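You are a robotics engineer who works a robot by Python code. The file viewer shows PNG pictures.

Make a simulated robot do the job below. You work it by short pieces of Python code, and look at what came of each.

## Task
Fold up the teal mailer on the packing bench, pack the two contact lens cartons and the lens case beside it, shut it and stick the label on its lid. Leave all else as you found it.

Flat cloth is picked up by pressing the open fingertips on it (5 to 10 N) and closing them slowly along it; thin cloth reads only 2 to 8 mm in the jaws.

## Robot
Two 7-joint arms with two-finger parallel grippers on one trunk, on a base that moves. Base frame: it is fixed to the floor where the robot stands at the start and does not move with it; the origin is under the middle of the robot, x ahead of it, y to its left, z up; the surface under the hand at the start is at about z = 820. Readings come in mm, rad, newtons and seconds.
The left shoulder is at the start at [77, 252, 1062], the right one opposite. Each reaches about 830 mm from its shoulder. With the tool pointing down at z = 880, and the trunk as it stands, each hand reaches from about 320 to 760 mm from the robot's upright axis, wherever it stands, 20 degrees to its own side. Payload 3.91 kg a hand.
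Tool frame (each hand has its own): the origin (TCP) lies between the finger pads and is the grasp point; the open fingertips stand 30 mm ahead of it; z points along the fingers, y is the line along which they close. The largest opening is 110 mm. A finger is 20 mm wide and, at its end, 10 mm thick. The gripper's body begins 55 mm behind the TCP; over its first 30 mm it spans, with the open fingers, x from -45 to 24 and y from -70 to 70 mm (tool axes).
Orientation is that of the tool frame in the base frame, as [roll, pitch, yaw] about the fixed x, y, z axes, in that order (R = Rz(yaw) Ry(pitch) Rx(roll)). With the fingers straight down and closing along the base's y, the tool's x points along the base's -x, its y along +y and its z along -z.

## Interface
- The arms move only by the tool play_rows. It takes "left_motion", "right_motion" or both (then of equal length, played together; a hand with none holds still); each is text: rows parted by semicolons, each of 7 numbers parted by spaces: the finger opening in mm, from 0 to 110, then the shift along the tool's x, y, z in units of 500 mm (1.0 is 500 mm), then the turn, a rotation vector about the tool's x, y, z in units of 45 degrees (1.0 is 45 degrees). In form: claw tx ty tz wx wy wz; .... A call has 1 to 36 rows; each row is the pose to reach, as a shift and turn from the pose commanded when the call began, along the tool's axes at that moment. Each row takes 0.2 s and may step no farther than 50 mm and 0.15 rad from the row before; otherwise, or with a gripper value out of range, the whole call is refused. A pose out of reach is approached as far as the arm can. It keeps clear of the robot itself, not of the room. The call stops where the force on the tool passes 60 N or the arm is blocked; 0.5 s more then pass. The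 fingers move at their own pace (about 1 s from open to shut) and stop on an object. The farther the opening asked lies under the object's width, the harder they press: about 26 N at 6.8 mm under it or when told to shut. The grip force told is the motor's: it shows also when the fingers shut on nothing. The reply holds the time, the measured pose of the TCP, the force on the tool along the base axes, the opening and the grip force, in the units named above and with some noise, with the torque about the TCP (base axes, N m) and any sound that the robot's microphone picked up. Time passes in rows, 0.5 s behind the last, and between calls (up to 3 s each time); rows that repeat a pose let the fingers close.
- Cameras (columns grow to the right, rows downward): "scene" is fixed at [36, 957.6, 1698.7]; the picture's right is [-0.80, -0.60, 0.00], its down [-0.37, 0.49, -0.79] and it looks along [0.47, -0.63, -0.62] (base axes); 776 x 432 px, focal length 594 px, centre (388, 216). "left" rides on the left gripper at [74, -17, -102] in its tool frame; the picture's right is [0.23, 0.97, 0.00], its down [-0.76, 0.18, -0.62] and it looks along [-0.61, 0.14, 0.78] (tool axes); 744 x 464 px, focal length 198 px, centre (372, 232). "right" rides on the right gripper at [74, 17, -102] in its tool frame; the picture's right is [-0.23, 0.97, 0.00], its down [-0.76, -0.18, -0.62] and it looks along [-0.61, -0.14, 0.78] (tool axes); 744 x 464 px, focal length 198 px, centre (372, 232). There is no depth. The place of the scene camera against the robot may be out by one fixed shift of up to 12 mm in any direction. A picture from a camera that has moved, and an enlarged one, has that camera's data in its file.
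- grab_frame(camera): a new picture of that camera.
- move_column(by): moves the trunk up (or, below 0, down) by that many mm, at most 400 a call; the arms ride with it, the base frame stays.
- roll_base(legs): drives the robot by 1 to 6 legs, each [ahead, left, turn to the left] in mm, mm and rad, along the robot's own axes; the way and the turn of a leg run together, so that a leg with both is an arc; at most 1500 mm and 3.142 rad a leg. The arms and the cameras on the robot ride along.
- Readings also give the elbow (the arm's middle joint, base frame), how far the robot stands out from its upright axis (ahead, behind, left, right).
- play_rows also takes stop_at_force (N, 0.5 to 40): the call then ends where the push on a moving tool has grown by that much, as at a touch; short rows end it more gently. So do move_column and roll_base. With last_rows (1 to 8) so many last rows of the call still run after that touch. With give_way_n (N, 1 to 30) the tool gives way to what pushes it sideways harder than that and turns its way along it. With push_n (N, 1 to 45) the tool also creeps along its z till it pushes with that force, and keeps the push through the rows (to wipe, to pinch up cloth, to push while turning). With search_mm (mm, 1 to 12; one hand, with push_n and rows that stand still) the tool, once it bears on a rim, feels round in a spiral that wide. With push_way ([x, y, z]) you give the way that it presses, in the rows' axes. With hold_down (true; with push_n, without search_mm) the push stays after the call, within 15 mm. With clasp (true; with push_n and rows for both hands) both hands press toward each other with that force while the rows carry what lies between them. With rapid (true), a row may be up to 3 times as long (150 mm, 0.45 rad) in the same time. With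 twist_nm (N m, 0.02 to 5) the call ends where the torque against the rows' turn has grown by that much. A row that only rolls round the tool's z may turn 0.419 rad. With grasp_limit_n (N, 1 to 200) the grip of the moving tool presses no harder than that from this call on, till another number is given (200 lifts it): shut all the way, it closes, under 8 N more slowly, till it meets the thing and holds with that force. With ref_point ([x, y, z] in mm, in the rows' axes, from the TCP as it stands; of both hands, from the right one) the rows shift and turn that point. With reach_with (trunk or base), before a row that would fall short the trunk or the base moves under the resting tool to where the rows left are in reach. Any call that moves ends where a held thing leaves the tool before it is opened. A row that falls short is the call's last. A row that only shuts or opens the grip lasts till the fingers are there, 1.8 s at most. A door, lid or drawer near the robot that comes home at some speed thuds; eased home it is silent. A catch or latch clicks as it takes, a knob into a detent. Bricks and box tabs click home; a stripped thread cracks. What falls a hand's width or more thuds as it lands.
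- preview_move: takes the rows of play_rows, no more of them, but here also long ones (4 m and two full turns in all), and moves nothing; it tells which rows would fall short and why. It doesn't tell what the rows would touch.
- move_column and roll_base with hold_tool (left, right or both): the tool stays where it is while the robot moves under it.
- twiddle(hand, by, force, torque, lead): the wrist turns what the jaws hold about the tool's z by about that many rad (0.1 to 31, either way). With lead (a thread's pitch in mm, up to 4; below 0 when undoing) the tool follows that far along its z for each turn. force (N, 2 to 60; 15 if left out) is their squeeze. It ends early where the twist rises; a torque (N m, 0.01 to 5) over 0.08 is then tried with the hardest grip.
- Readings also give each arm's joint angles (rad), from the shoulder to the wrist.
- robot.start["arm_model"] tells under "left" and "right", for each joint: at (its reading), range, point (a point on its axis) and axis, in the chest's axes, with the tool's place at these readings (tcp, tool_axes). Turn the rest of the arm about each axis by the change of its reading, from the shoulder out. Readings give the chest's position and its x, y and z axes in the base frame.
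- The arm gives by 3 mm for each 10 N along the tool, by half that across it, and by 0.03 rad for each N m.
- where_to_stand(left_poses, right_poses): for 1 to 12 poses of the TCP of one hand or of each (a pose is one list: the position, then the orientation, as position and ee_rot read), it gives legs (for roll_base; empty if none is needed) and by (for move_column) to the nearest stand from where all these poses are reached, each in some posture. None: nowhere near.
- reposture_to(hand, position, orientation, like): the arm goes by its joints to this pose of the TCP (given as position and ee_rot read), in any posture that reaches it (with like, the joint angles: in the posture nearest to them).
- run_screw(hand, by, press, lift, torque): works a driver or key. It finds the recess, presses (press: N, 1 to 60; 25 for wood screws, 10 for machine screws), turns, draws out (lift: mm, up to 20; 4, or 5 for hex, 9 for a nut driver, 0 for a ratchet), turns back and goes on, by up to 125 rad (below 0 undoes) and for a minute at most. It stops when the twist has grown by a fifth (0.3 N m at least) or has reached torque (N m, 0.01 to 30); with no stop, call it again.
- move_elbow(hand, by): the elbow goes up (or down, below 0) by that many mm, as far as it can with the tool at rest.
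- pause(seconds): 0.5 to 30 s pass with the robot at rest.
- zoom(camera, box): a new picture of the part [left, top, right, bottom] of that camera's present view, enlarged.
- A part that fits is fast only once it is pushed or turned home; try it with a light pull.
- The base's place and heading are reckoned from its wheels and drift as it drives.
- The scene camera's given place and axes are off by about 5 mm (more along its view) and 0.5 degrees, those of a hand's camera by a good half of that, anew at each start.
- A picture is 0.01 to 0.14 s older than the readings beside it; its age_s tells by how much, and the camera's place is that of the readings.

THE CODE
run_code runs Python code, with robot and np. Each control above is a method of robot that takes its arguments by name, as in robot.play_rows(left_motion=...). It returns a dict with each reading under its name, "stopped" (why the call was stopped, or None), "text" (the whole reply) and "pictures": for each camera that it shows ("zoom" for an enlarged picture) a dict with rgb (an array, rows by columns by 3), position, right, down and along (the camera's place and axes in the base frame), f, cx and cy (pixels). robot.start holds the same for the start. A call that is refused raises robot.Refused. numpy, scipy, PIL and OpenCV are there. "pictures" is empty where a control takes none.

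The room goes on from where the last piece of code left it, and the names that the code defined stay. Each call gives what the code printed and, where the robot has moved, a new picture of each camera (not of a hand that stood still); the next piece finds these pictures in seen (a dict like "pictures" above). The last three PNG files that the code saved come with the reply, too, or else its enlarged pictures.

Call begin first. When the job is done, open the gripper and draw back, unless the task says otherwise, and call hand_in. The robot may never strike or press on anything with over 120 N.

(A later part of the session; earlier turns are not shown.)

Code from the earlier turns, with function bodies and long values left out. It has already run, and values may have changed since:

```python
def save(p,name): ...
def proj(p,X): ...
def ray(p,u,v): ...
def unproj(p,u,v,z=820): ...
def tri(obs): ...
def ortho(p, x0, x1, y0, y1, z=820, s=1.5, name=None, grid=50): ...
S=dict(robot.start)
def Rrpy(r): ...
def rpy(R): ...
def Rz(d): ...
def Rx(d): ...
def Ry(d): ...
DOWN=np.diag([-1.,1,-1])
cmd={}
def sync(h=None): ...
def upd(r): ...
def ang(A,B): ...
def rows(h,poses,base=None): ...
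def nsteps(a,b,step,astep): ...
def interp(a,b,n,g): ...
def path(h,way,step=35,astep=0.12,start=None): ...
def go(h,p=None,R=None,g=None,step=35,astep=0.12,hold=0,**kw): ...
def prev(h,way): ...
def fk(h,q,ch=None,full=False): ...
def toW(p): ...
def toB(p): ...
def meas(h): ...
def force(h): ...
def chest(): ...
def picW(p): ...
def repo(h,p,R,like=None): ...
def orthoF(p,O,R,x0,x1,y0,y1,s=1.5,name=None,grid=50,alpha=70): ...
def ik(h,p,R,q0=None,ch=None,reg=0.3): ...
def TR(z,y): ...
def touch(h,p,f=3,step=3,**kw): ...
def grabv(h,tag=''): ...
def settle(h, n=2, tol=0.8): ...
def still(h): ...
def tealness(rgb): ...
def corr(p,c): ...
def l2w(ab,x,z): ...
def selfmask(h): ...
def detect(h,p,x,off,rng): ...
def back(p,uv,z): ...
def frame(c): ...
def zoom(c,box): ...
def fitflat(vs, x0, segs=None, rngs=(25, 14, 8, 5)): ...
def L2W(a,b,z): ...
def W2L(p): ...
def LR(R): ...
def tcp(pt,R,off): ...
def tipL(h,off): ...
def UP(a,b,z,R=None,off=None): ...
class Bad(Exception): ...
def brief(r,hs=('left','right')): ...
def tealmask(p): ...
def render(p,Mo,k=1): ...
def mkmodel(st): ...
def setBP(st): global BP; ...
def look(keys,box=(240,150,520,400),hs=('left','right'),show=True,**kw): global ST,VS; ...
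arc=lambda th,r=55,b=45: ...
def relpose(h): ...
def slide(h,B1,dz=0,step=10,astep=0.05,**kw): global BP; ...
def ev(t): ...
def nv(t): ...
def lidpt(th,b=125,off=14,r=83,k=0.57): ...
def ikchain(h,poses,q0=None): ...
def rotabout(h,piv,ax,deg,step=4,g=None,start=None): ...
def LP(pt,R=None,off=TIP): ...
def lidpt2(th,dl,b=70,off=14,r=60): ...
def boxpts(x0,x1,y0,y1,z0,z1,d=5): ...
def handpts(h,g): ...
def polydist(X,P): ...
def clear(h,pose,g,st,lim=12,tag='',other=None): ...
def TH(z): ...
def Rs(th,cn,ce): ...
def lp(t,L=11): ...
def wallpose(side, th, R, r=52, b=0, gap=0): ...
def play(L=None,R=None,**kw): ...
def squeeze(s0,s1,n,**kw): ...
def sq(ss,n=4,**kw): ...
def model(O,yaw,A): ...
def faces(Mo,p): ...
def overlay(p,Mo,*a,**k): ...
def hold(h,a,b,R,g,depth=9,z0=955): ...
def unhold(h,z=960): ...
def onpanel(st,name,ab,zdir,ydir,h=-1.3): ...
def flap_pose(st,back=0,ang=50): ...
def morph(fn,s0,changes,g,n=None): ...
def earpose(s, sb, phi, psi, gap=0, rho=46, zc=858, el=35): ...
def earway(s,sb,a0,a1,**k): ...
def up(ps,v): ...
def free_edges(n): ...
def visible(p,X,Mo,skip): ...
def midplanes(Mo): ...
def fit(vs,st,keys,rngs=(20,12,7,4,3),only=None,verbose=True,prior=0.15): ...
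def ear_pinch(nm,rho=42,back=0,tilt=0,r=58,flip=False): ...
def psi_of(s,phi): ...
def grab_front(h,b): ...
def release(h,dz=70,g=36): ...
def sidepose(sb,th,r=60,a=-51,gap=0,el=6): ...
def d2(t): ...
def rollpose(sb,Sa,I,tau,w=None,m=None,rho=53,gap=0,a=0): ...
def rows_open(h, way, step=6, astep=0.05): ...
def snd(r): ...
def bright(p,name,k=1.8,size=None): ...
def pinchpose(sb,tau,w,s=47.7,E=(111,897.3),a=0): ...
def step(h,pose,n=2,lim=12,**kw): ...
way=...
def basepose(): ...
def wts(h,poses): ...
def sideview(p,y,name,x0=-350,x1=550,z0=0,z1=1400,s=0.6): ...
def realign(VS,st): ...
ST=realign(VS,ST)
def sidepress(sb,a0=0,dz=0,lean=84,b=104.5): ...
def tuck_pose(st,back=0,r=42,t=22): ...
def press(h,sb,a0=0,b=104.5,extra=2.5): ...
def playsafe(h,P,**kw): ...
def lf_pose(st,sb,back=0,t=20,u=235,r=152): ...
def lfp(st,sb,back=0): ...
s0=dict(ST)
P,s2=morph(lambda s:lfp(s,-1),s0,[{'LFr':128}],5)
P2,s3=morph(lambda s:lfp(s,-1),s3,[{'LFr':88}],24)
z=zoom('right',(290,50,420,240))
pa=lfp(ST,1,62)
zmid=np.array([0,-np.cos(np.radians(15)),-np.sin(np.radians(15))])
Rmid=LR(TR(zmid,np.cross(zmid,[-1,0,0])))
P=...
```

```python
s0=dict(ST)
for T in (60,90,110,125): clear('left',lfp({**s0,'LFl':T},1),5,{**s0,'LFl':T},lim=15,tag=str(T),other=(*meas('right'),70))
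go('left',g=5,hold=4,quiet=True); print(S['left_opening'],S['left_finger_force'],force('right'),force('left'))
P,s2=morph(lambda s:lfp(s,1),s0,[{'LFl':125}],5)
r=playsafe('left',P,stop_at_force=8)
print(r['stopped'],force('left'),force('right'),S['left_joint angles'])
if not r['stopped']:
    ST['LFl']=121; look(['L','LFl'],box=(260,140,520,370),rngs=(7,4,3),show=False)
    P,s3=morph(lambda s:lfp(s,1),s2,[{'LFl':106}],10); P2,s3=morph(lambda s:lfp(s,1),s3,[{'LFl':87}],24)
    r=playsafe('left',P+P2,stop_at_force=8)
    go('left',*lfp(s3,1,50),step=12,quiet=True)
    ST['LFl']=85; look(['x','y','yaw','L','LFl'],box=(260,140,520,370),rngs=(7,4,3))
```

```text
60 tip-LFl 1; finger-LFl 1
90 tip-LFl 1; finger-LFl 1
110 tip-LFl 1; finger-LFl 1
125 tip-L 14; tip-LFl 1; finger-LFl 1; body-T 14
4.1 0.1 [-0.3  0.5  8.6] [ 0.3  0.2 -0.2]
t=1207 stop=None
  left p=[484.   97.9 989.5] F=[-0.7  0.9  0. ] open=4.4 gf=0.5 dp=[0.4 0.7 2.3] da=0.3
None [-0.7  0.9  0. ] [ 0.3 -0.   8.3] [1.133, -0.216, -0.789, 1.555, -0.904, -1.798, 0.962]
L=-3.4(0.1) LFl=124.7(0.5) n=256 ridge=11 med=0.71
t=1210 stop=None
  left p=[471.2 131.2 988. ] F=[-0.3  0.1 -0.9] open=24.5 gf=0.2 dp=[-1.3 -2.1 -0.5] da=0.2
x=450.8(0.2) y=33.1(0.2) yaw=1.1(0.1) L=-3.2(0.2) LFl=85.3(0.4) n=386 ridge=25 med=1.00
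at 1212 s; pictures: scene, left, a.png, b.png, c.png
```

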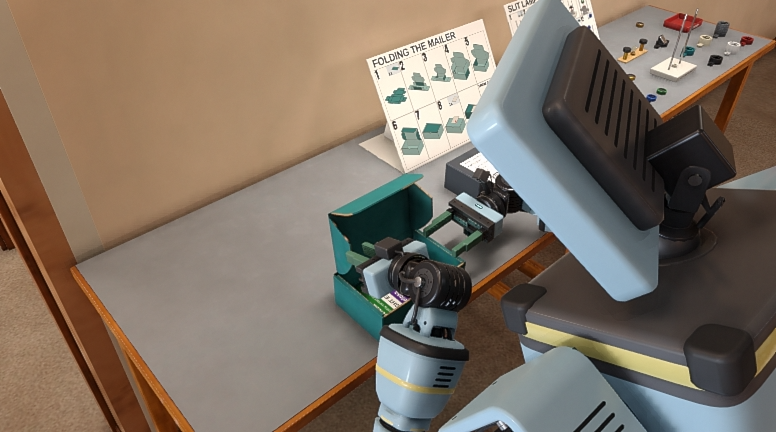

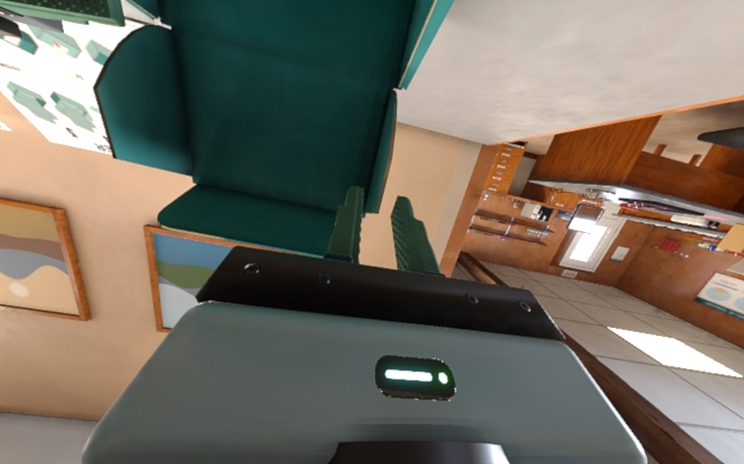

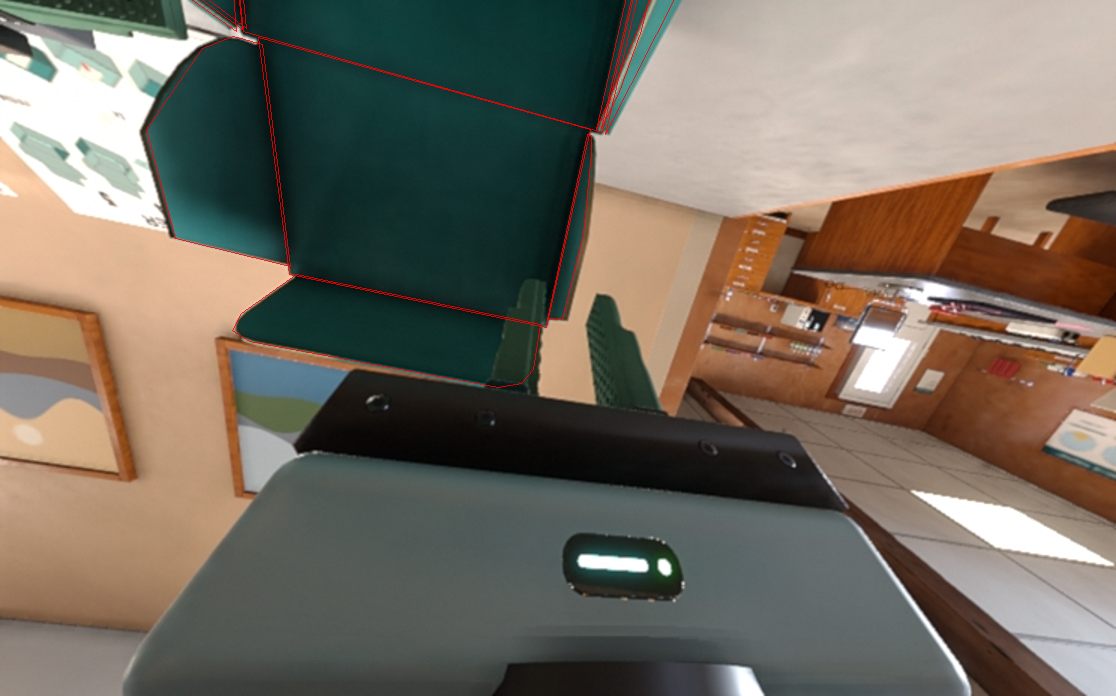

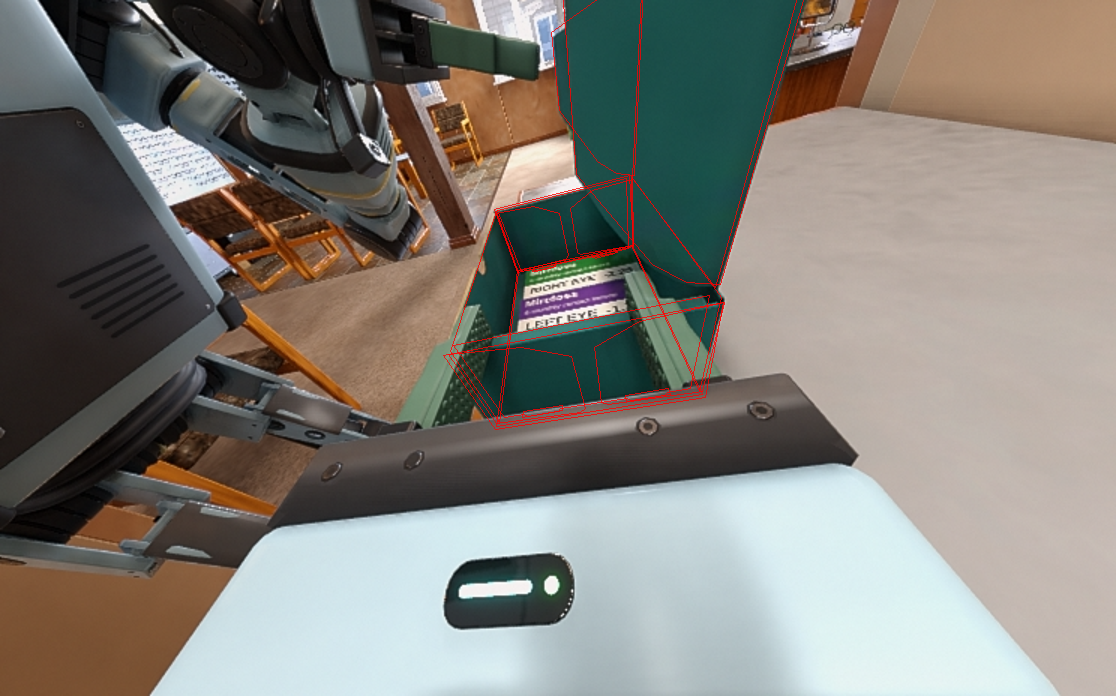

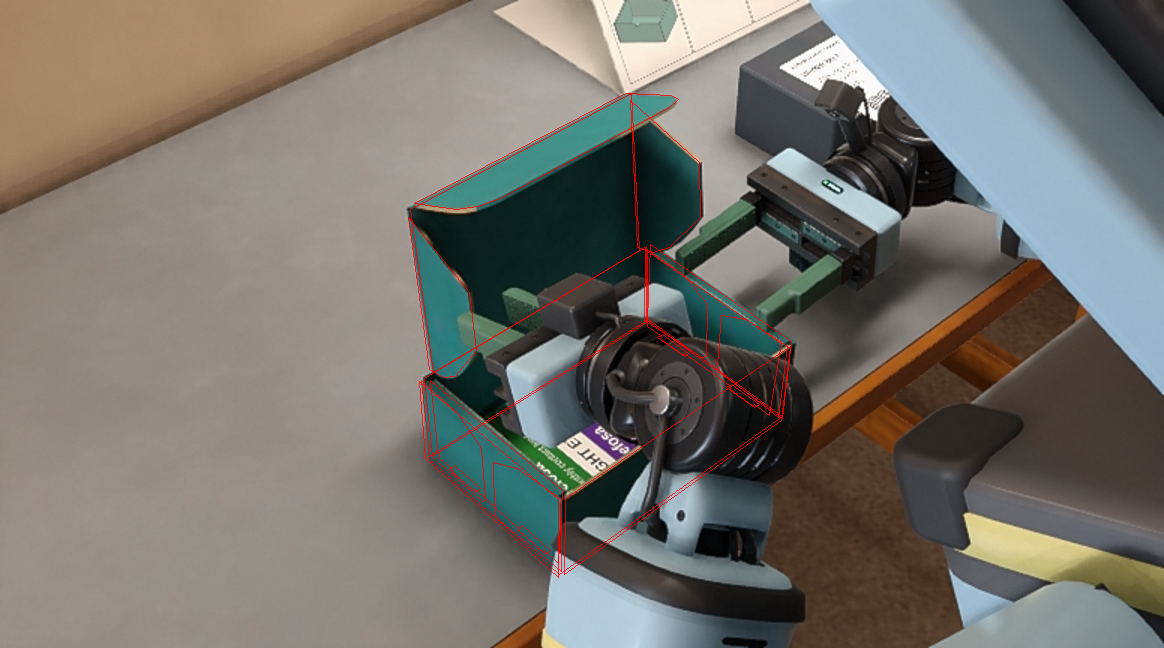

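```python
pa=sidepress(1,5,45,b=150)
P=path('left',[(L2W(-60,150,1000),LR(Rz(-20)@Ry(-65)@DOWN),70),(L2W(-30,250,1030),LR(DOWN),70),(L2W(-20,250,1020),LR(Rz(90)@DOWN),70),(pa[0],pa[1],70)],step=25)
print('j7 check'); ikchain('left',[q[:2] for q in P[::6]]+[pa],S['left_joint angles'])
print(np.round(pa[1][:,0],2))
def corner(st,sA=35,sB=44,w=None,pitch=None,b=0,gap=0):
    Mo=mkmodel(st); Q,t=Mo['TL_']; A=W2L(Q@np.array([279-sA,b,-2.6-gap])+t); Q,t=Mo['TT_']; B_=W2L(Q@np.array([279+sB,b,-2.6])+t)
    d=(A-B_)[[0,2]]
    if pitch is None: pitch=np.degrees(np.arctan2(d[1],d[0]))
    if w is None: w=np.linalg.norm(d)
    yv=d2(pitch); zt=d2(pitch-90); T=A[[0,2]]-yv*w/2-30*zt
    return L2W(T[0],b,T[1]),LR(Ry(-pitch)@Rz(90)@DOWN),float(w)
def tucktip(st):
    Q,t=mkmodel(st)['TT_']; o=W2L(Q@np.array([348,0,-2.6])+t); Q,t=mkmodel(st)['TF_']; f=W2L(Q@np.array([-143,30,0])+t); return np.round(o[[0,2]],1),np.round(f[[0,2]],1)
s=dict(ST,B=90,F=90)
for L_,T_ in [(50,70),(52,80),(54,90),(56,100),(56,105),(58,106),(60,106),(62,106),(64,106),(66,106),(68,105),(90,88)]:
    c=corner(dict(s,L=L_,T=T_)); print(L_,T_,np.round(W2L(c[0]),1),round(c[2],1),round(np.degrees(np.arcsin(c[1][0,2])),1),tucktip(dict(s,L=L_,T=T_)))
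```

```text
j7 check
[0.91, 0.25, -0.65, 2.31, -0.14, -1.51, 0.59] err 0.0 elbow [121.4 361.6 861.7] wrist [ 238.7  173.1 1076.1]
[1.12, 0.35, -0.39, 2.26, 0.52, -1.99, 0.54] err 0.0 elbow [172.2 399.7 912.2] wrist [ 282.9  251.9 1159.4]
[1.78, 0.68, -1.0, 1.71, 1.43, -2.01, 0.94] err 0.0 elbow [ 223.4  488.3 1094.1] wrist [ 415.8  282.4 1220. ]
[1.77, 0.67, -0.99, 1.7, 1.41, -2.01, 1.6] err 0.0 elbow [ 224.5  485.7 1090.4] wrist [ 420.1  282.5 1215.7]
[1.76, 0.66, -0.98, 1.68, 1.39, -2.01, 2.26] err 0.0 elbow [ 225.6  483.1 1086.7] wrist [ 424.4  282.6 1211.4]
[1.55, 0.72, -0.78, 1.65, 1.56, -1.72, 2.39] err 0.0 elbow [ 199.1  499.9 1043.1] wrist [ 432.2  343.7 1171.5]
[1.19, 0.63, -0.47, 1.52, 1.86, -1.42, 2.08] err 0.0 elbow [160.5 480.8 957.3] wrist [ 442.7  399.9 1052.7]
[1.07, 0.49, -0.35, 1.39, 2.03, -1.39, 1.87] err 0.0 elbow [148.8 444.9 916.8] wrist [448.4 400.9 976.4]
[ 0.  -0.1  1. ]
50 70 [-38.8  -0.  992.2] 66.7 -0.6 (array([-94.1, 950. ]), array([-68.5, 895.2]))
52 80 [-42.9  -0.  985. ] 62.8 7.3 (array([-88.8, 934.5]), array([-68.5, 895.2]))
54 90 [-46.2  -0.  977.7] 58.5 15.2 (array([-81.2, 920.9]), array([-68.5, 895.2]))
56 100 [-48.6   0.  970.6] 53.7 23.4 (array([-71.5, 909.5]), array([-68.5, 895.2]))
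56 105 [-48.4  -0.  969.1] 51.1 26.5 (array([-66. , 907.2]), array([-68.5, 895.2]))
58 106 [-50.8   0.  964.6] 50.6 29.2 (array([-65.1, 902.1]), array([-68.5, 895.2]))
60 106 [-53.    0.  960.4] 50.6 31.2 (array([-65.2, 897.4]), array([-68.5, 895.2]))
62 106 [-55.2  -0.  956.1] 50.6 33.2 (array([-65.2, 892.7]), array([-68.5, 895.2]))
64 106 [-57.2   0.  951.7] 50.6 35.2 (array([-64.9, 888. ]), array([-68.5, 895.2]))
66 106 [-59.    0.  947.3] 50.6 37.2 (array([-64.6, 883.3]), array([-68.5, 895.2]))
68 105 [-60.8  -0.  943. ] 51.1 38.5 (array([-65.2, 878.8]), array([-68.5, 895.2]))
90 88 [-72.1   0.  894.8] 59.4 50.0 (array([-69. , 827.8]), array([-68.5, 895.2]))
at 1212 s; pictures: none, as the robot has not moved
```

```python
P=path('left',[(L2W(-60,170,990),LR(Rz(-20)@Ry(-60)@DOWN),70),(L2W(-10,270,990),LR(DOWN),70),(L2W(-10,260,990),LR(Rz(90)@DOWN),70),(pa[0],pa[1],70)],step=25)
for q in P[::3]: clear('left',q,70,ST,tag='p',lim=20)
play(L=P,quiet=True)
sync('right'); go('right',cmd['right'][0]+[0,-3,14],step=4,quiet=True); go('right',*sidepress(-1,-10,50,b=170),step=15,quiet=True)
go('left',*sidepress(1,5,10),step=10,quiet=True); settle('left')
look(['x','y','yaw','F','L'],box=(260,140,520,370),rngs=(4,3))
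print(S['left_joint angles'])
```

```text
p 
p 
p 
p 
p 
p 
p 
p 
p 
p 
p 
p 
p 
p 
x=451.2(0.2) y=32.0(0.2) yaw=2.0(0.1) F=90.1(0.3) L=-3.1(0.1) n=358 ridge=32 med=0.65
[1.161, 0.585, -0.731, 1.37, 2.265, -1.129, 1.698]
at 1227 s; pictures: scene, right, left, a.png, b.png, c.png
```

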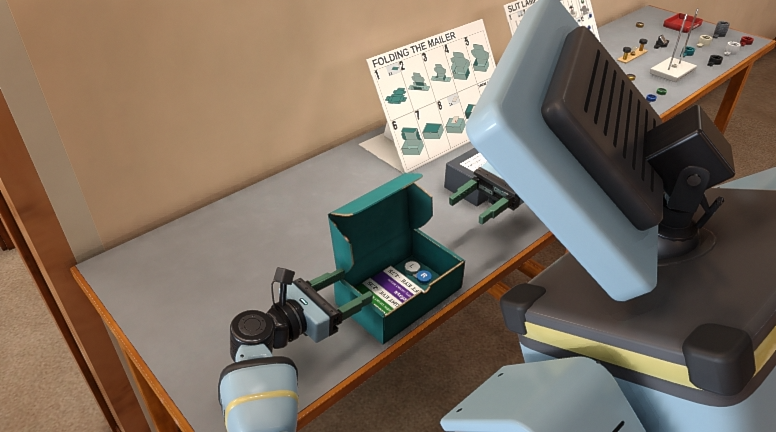

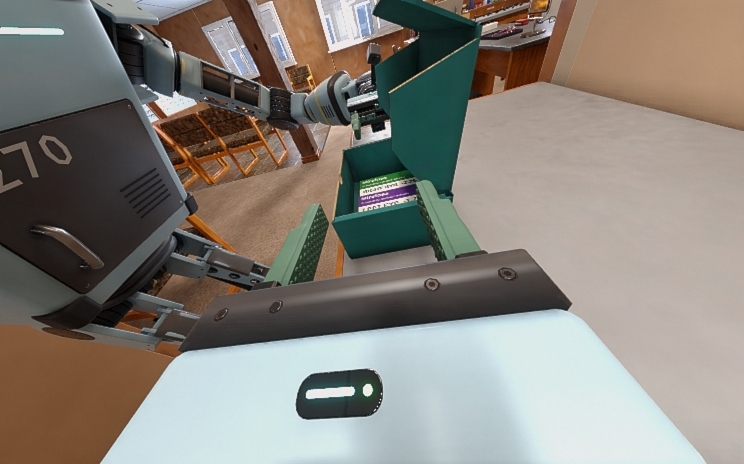

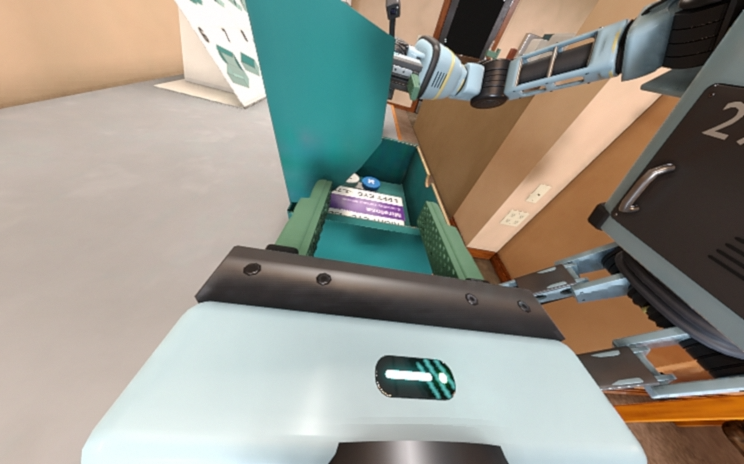

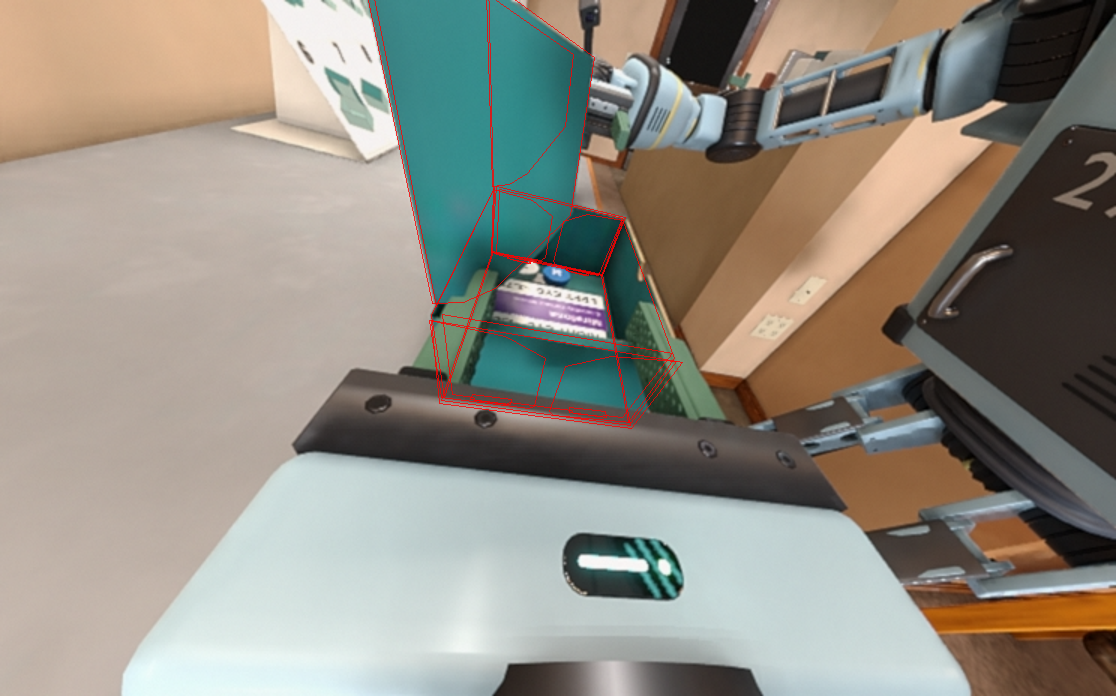

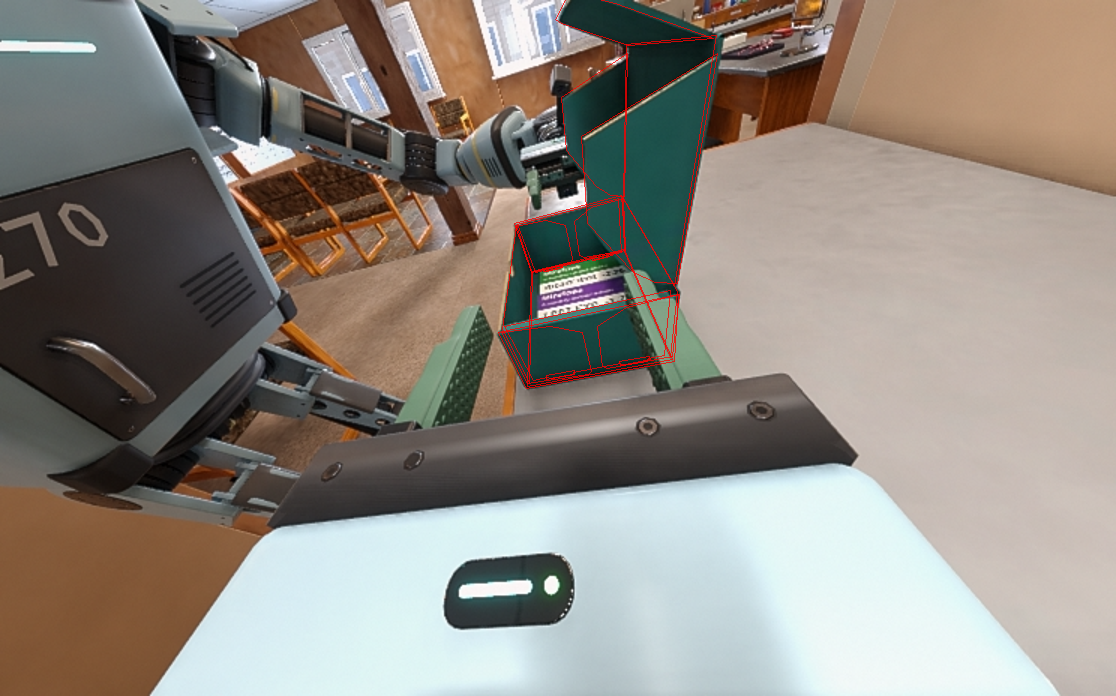

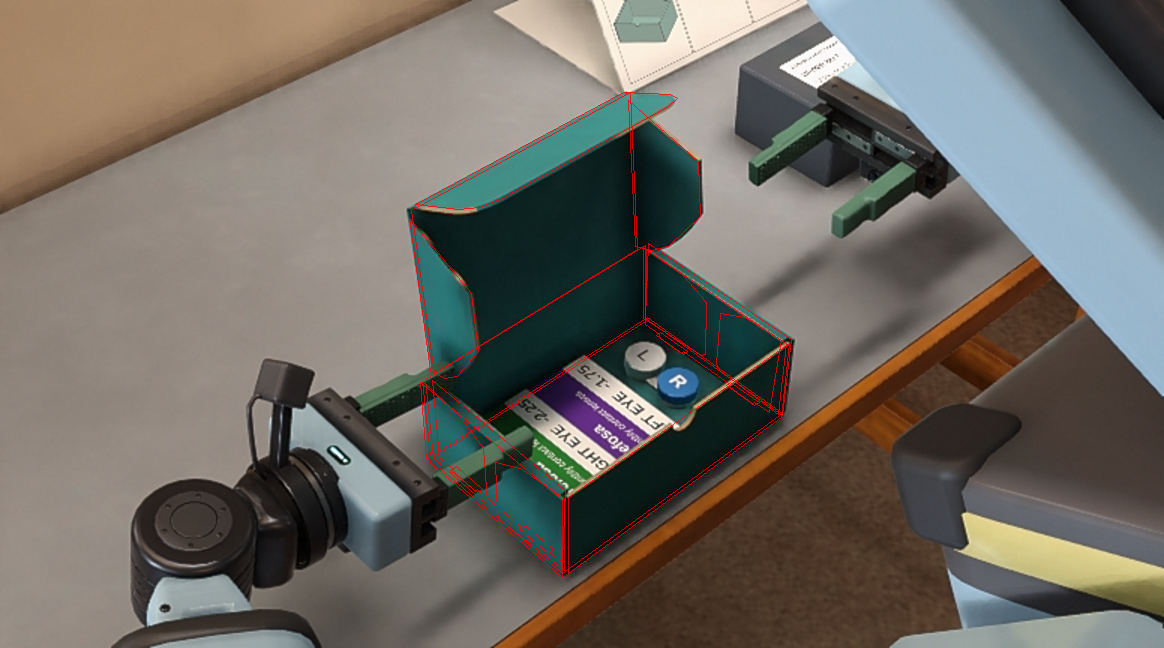

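```python
go('left',*sidepress(1,22,8,b=105.5),g=50,step=8,hold=2,quiet=True); settle('left')
press('left',1,22,b=105.5,extra=7)
s0=dict(ST)
def cl(L_,T_=70,B_=None,**kw):
    B_=min(90,87.6+max(0,L_+3)*0.15) if B_ is None else B_
    return corner(dict(s0,L=L_,T=T_,B=B_),**kw),dict(s0,L=L_,T=T_,B=B_)
c0,_=cl(s0['L'],w=104,pitch=0,gap=9)
P=path('right',[(L2W(-20,-250,1020),LR(Rz(-90)@DOWN),104),(L2W(-20,-230,1080),LR(DOWN),104),(L2W(0,-180,1125),LR(Rz(90)@DOWN),104),(c0[0]+[0,0,90],c0[1],104)],step=25)
for q in P[::3]: clear('right',q,104,ST,tag='p',lim=20)
clear('right',c0,104,ST,lim=20,tag='c0',other=(*meas('left'),50))
for L_ in (0,10,20,30,40,50): c,s=cl(L_,w=104,pitch=0); clear('right',c,104,s,lim=12,tag=str(L_))
ikchain('right',[q[:2] for q in P[::8]]+[P[-1][:2],c0[:2],cl(50,w=104,pitch=0)[0][:2],cl(66,106)[0][:2]],S['right_joint angles'])
```

```text
t=1231 stop=TOUCH stopped in row 5 (left hand): th
  left p=[468.2 166.  911.2] F=[-0.8  0.6  1.1] open=49.5 gf=0.1 dp=[-0.3 -0.9 -0.1] da=0.5
touch True [ 21.5 104.6 898.1]
[-0.1  2.5 12.7] [-0.36, 0.0, 0.02]
p 
p 
p 
p 
p 
p 
p 
p 
p 
p 
p 
p 
p 
p 
p 
p 
p 
c0 tip-L 9; tip-T 9; finger-L 8; finger-T 8
0 tip-L 2; tip-T 4; finger-L 1; finger-T 1
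10 tip-L 3; tip-T 8; finger-L 8; finger-T 8
20 tip-L 3
30 tip-L 3
40 tip-L 3
50 tip-L 3
[1.25, 0.86, -0.78, 1.45, 2.39, -1.23, 1.73] err 0.0 elbow [ 152.2 -446.9  997. ] wrist [ 446.7 -354.8 1005.5]
[1.7, 0.88, -1.02, 1.63, 1.73, -1.59, 2.28] err 0.0 elbow [ 195.5 -447.5 1085.5] wrist [ 443.  -284.7 1172.3]
[1.92, 0.77, -1.18, 1.65, 1.52, -1.9, 1.96] err 0.0 elbow [ 229.6 -417.1 1129.8] wrist [ 439.6 -212.9 1227.2]
[1.99, 0.72, -1.16, 1.61, 1.56, -1.96, 1.09] err 0.0 elbow [ 238.5 -405.8 1146.6] wrist [ 439.3 -201.5 1261.5]
[2.05, 0.64, -1.16, 1.54, 1.57, -2.0, 0.21] err 0.0 elbow [ 253.8 -381.5 1162.6] wrist [ 447.  -176.8 1289.3]
[2.12, 0.54, -1.19, 1.43, 1.6, -2.01, -0.68] err 0.0 elbow [ 267.  -352.7 1184.4] wrist [ 457.4 -147.8 1315.1]
[2.2, 0.02, -1.3, 0.92, 1.54, -1.89, -0.67] err 0.0 elbow [ 293.7 -182.9 1208.8] wrist [ 491.9   33.5 1304.7]
[2.2, 0.02, -1.3, 0.92, 1.54, -1.89, -0.67] err 0.0 elbow [ 293.7 -182.9 1208.8] wrist [ 491.9   33.5 1304.7]
[2.04, 0.08, -1.36, 1.06, 1.48, -1.77, -0.62] err 0.0 elbow [ 300.8 -202.1 1157.2] wrist [ 491.9   33.5 1214.7]
[1.95, 0.25, -1.36, 1.59, 1.5, -1.76, -0.26] err 0.0 elbow [ 297.4 -257.8 1125.8] wrist [ 393.6   30.1 1181.9]
[1.88, 0.32, -1.57, 2.01, 0.78, -1.65, 0.07] err 0.0 elbow [ 290.  -282.3 1096.7] wrist [ 277.5   26.1 1098.7]
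at 1232 s; pictures: scene, left
```

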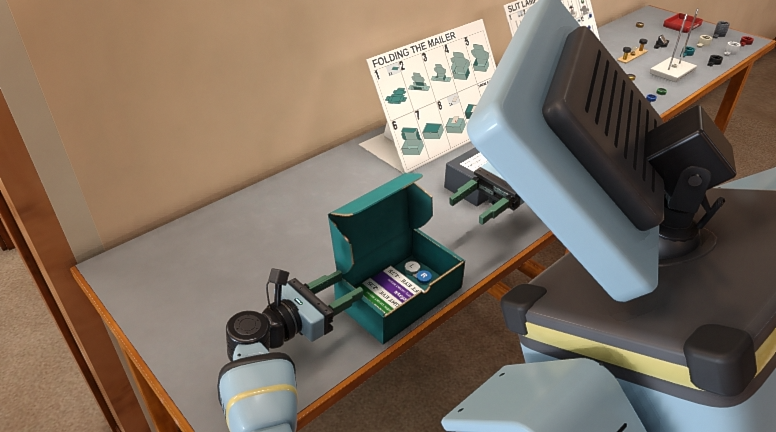

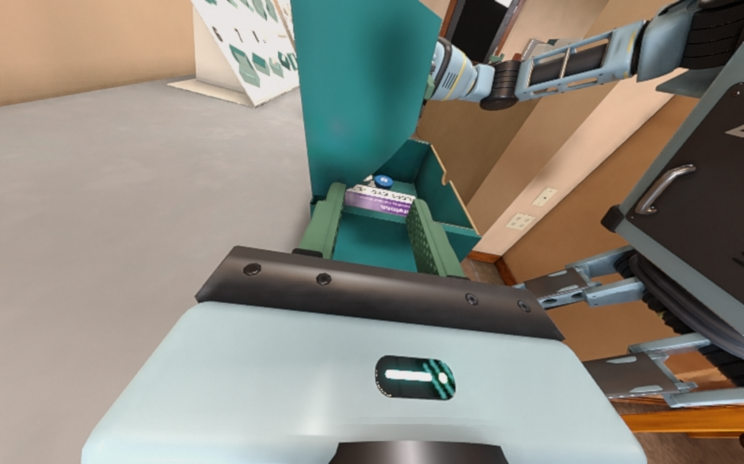

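```python
play(R=P,quiet=True); settle('right')
r=go('right',c0[0],c0[1],step=12,stop_at_force=4,quiet=True); print(r['stopped']); assert not r['stopped']; settle('right')
way=[cl(L_,w=104,pitch=0)[0] for L_ in range(0,31,5)]
r=play(R=path('right',way,step=7),stop_at_force=6)
print(r['stopped'],force('left'),force('right'))
ST.update(L=30,B=90)
look(['B','L','T'],box=(280,150,520,370),rngs=(7,4,3))
```

```text
PREVIEW: right hand would fall short: row 30, 31, 32, 33, 34, 35, 36 (row 30: joint 1, 3, 7 at its end (1 is at the shoulder); short by 3.0 mm and 1.955 rad; another posture of the arm reaches the last pose; with reach_with the robot looks for a place from which the rows are in reach)
Traceback (most recent call last):
  File "code151", line 1, in <module>
    play(R=P,quiet=True); settle('right')
    ~~~~^^^^^^^^^^^^^^^^
  File "code45", line 5, in play
    r=_play1(L=L,R=R,**kw)
  File "code24", line 10, in play
    if 'every row is in reach' not in t: print('PREVIEW:',t); raise Bad('preview')
                                                              ^^^^^^^^^^^^^^^^^^^^
Bad: preview
at 1232 s; pictures: scene
```

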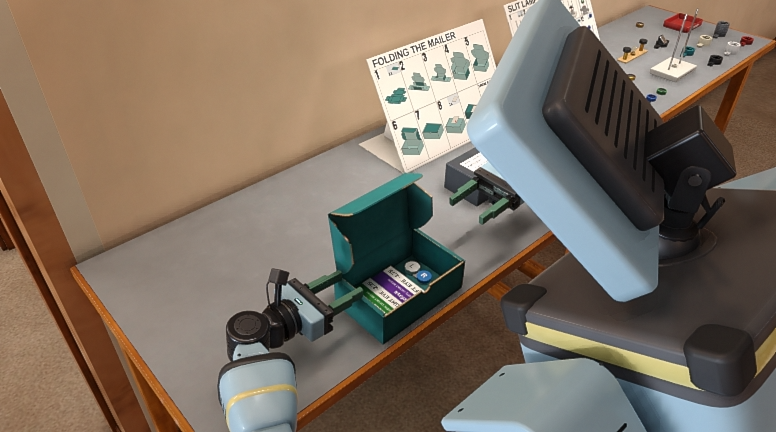

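```python
for w in [(L2W(-20,-250,1020),LR(Rz(-90)@DOWN),104),(L2W(-20,-230,1070),LR(DOWN),104),(L2W(10,-170,1110),LR(Rz(90)@DOWN),104),(c0[0]+[0,0,85],c0[1],104)]:
    go('right',*w,step=25,quiet=True)
settle('right')
r=go('right',c0[0],c0[1],step=12,stop_at_force=4,quiet=True); print(r['stopped']); assert not r['stopped']; settle('right')
way=[cl(L_,w=104,pitch=0)[0] for L_ in range(0,31,5)]
r=play(R=path('right',way,step=7),stop_at_force=6)
print(r['stopped'],force('left'),force('right'))
ST.update(L=30,B=90)
look(['B','L','T'],box=(280,150,520,370),rngs=(7,4,3))
```

```text
None
t=1254 stop=TOUCH stopped in row 15 (right hand): 
  right p=[ 430.7   29.3 1017.9] F=[ 0.9  1.2 -0.1] open=103.8 gf=0.3 dp=[ 0.1 -2.  -0.6] da=0.1
stopped in row 15 (right hand): the force on the tool changed by as much as was asked; the commanded pose now lies on the row's line, as far along as the tool got [-1.1 -0.   0.5] [ 0.9  1.2 -0.1]
B=96.0(0.7) L=18.8(1.2) T=78.3(1.4) n=88 ridge=7 med=0.95
at 1255 s; pictures: scene, right, a.png, b.png, c.png
```

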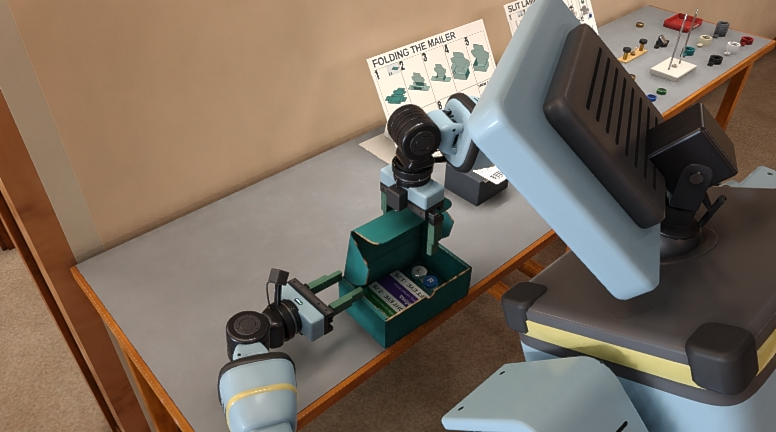

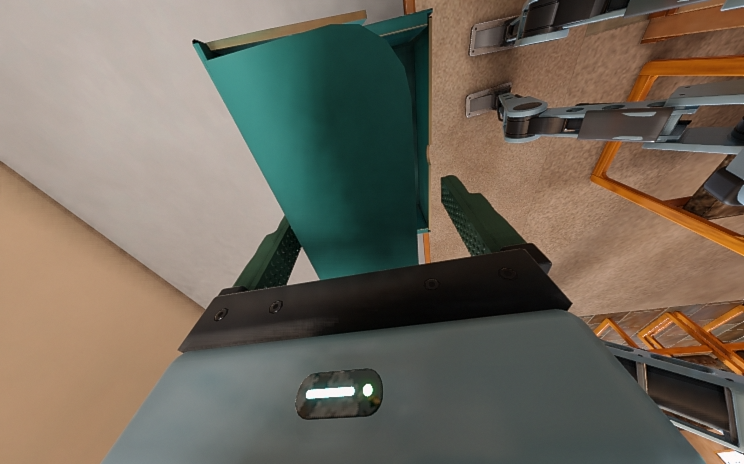

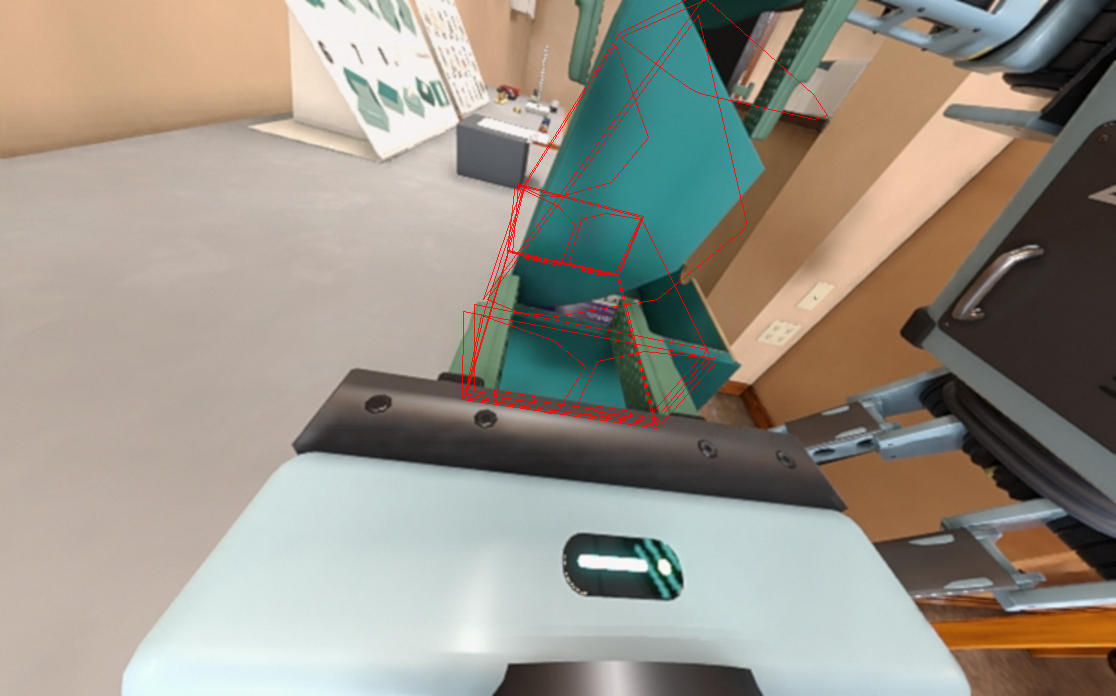

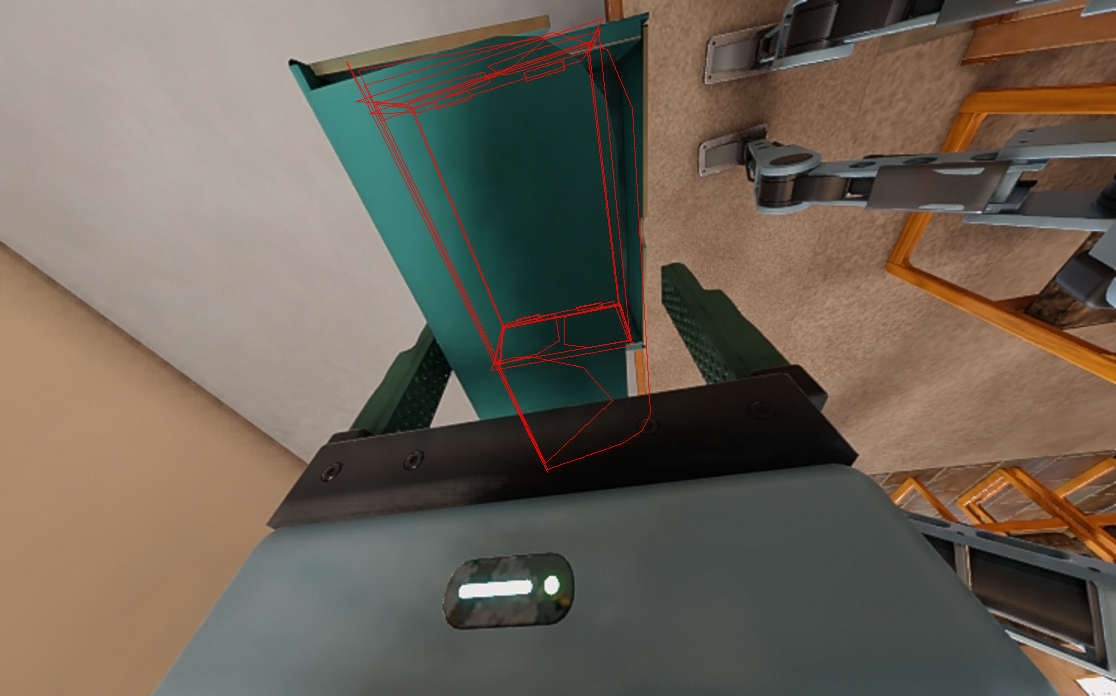

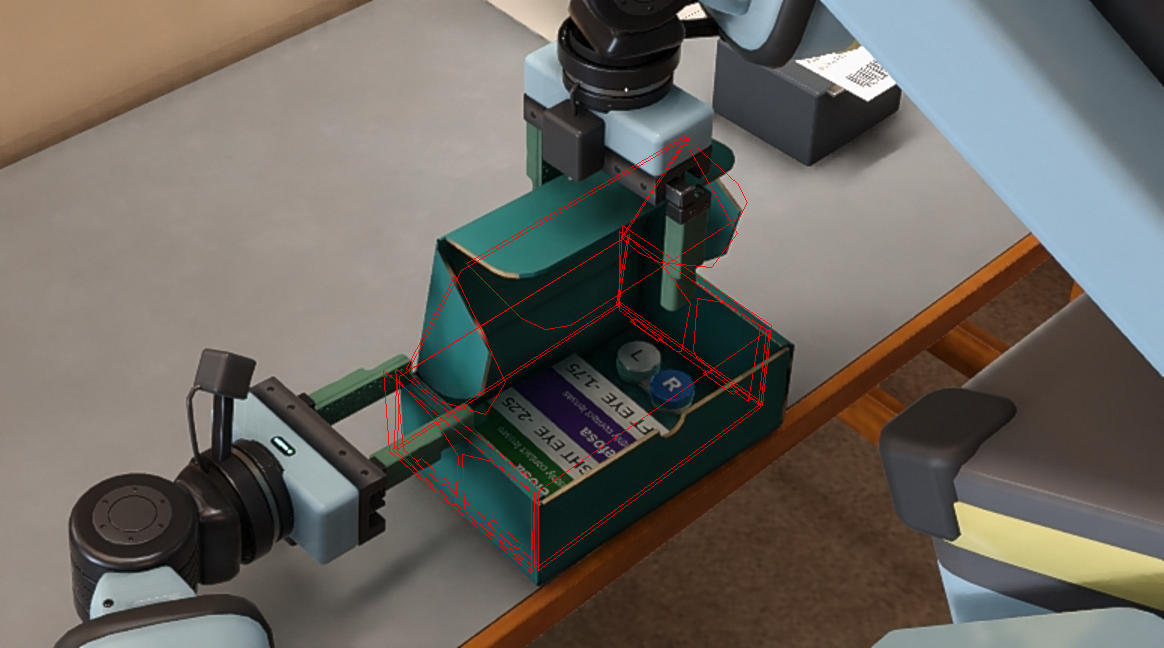

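```python
ST.update(x=436,y=31,yaw=-2,B=90,L=14,T=70)
ST=fit([VS[2]],ST,['x','y','yaw','L','T'],rngs=(20,12,7,4,3))
ST=fit(VS,ST,['x','y','yaw','L','T','B','LFl'],rngs=(7,4,3)); setBP(ST)
overlay(VS[2][1],mkmodel(ST),'a.png',k=1.5)
z=zoom('left',(290,130,480,260)); bright(z,'b.png',1.5,(1116,696))
z=zoom('scene',(330,240,420,320)); bright(z,'c.png',1.6)
print(force('left'),force('right'),np.round(W2L(meas('left')[0]+meas('left')[1]@[-10,0,30]),1))
```

```text
x=434.5(0.4) y=32.2(0.2) yaw=-0.7(0.2) L=13.9(0.2) T=70.7(0.9) n=149 ridge=21 med=0.47
x=434.7(0.2) y=32.8(0.2) yaw=-1.4(0.1) L=6.2(0.3) T=74.2(0.8) B=95.0(0.2) LFl=83.7(0.8) n=360 ridge=20 med=0.73
[-0.1  0.2  2. ] [ 1.1 -1.6  0.7] [ 33.1 105.8 897.1]
at 1255 s; pictures: a.png, b.png, c.png
```

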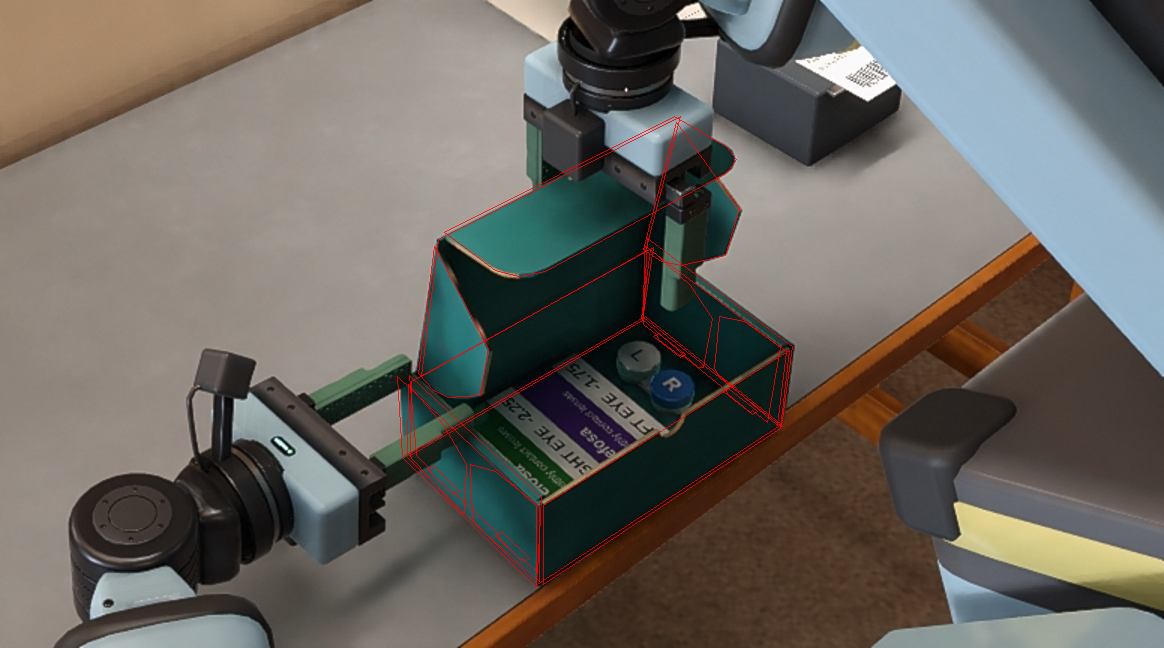

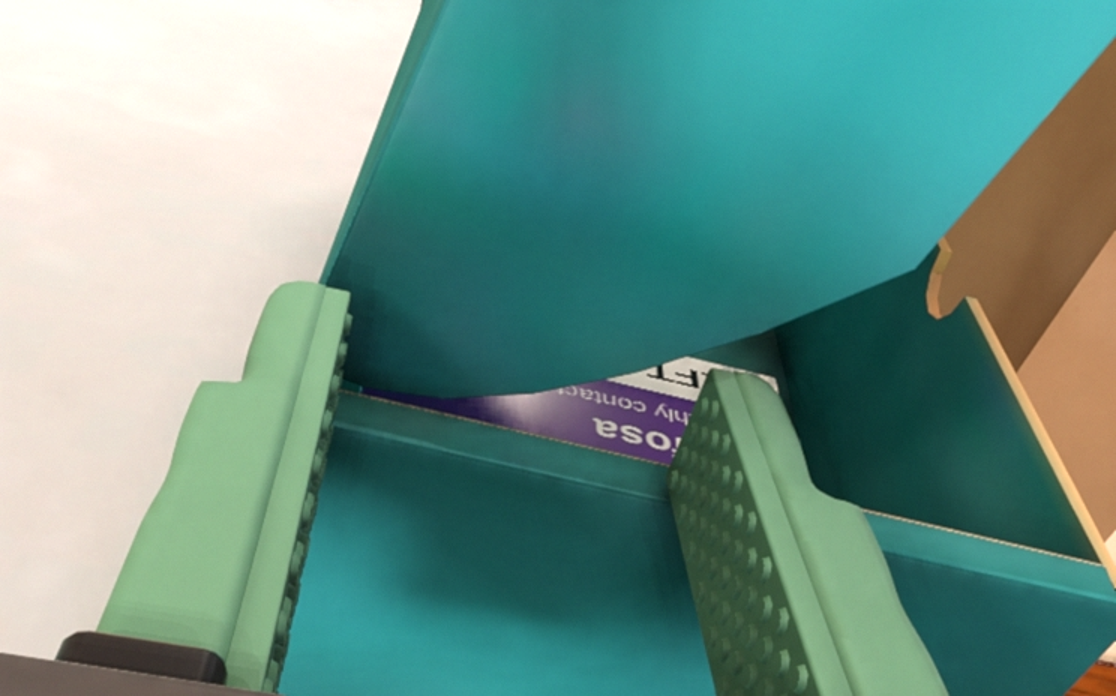

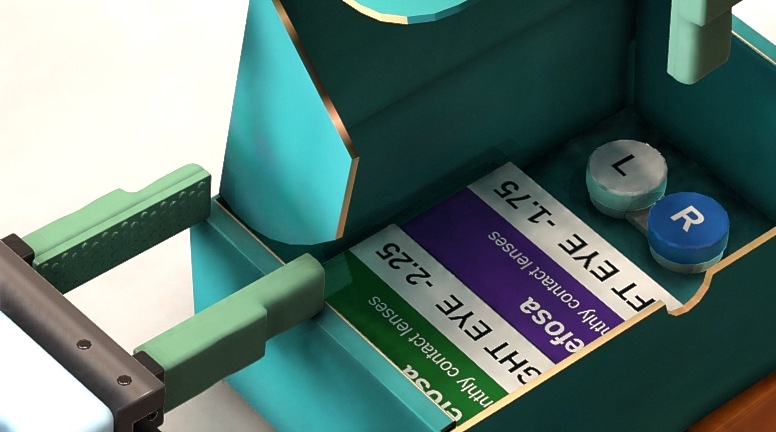

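```python
ST.update(B=91,L=11,T=71,LFl=85); 
sync('right'); p=cmd['right'][0].copy()
go('right',p+[8,0,2],step=4,quiet=True); go('right',p+[8,0,92],step=12,quiet=True)
sync('left'); go('left',cmd['left'][0]+[0,4,12],step=4,quiet=True); go('left',*sidepress(1,0,50,b=180),step=15,quiet=True)
go('right',L2W(0,-200,1100),LR(Rz(90)@DOWN),step=25,quiet=True)
look(['x','y','yaw','B','L','T'],box=(280,150,520,370),rngs=(10,7,4,3),show=False)
for w in [(L2W(-10,260,990),LR(Rz(90)@DOWN),70),(L2W(-30,260,990),LR(DOWN),70)]: go('left',*w,step=25,quiet=True)
Rv=LR(Ry(-35)@DOWN); pv_=(L2W(-50,117,985),Rv)
clear('left',pv_,90,ST,lim=25)
go('left',L2W(-70,200,990),Rv,90,step=25,quiet=True); go('left',*pv_,step=15,quiet=True); settle('left')
V=frame('left'); print(W2L(V['position'])); uv,_=proj(V,[L2W(60,100,900)]); u,v=uv[0]
z=zoom('left',(u-62,v-45,u+62,v+35)); bright(z,'a.png',1.7,(1116,696)); overlay(z,mkmodel(ST),'b.png',k=1.5)
```

```text
x=432.3(0.2) y=31.8(0.2) yaw=-2.1(0.1) B=91.6(0.3) L=3.9(0.5) T=69.2(0.4) n=426 ridge=21 med=0.62
 
[-170.7   94.4 1025.5]
at 1274 s; pictures: scene, right, left, a.png, b.png
```

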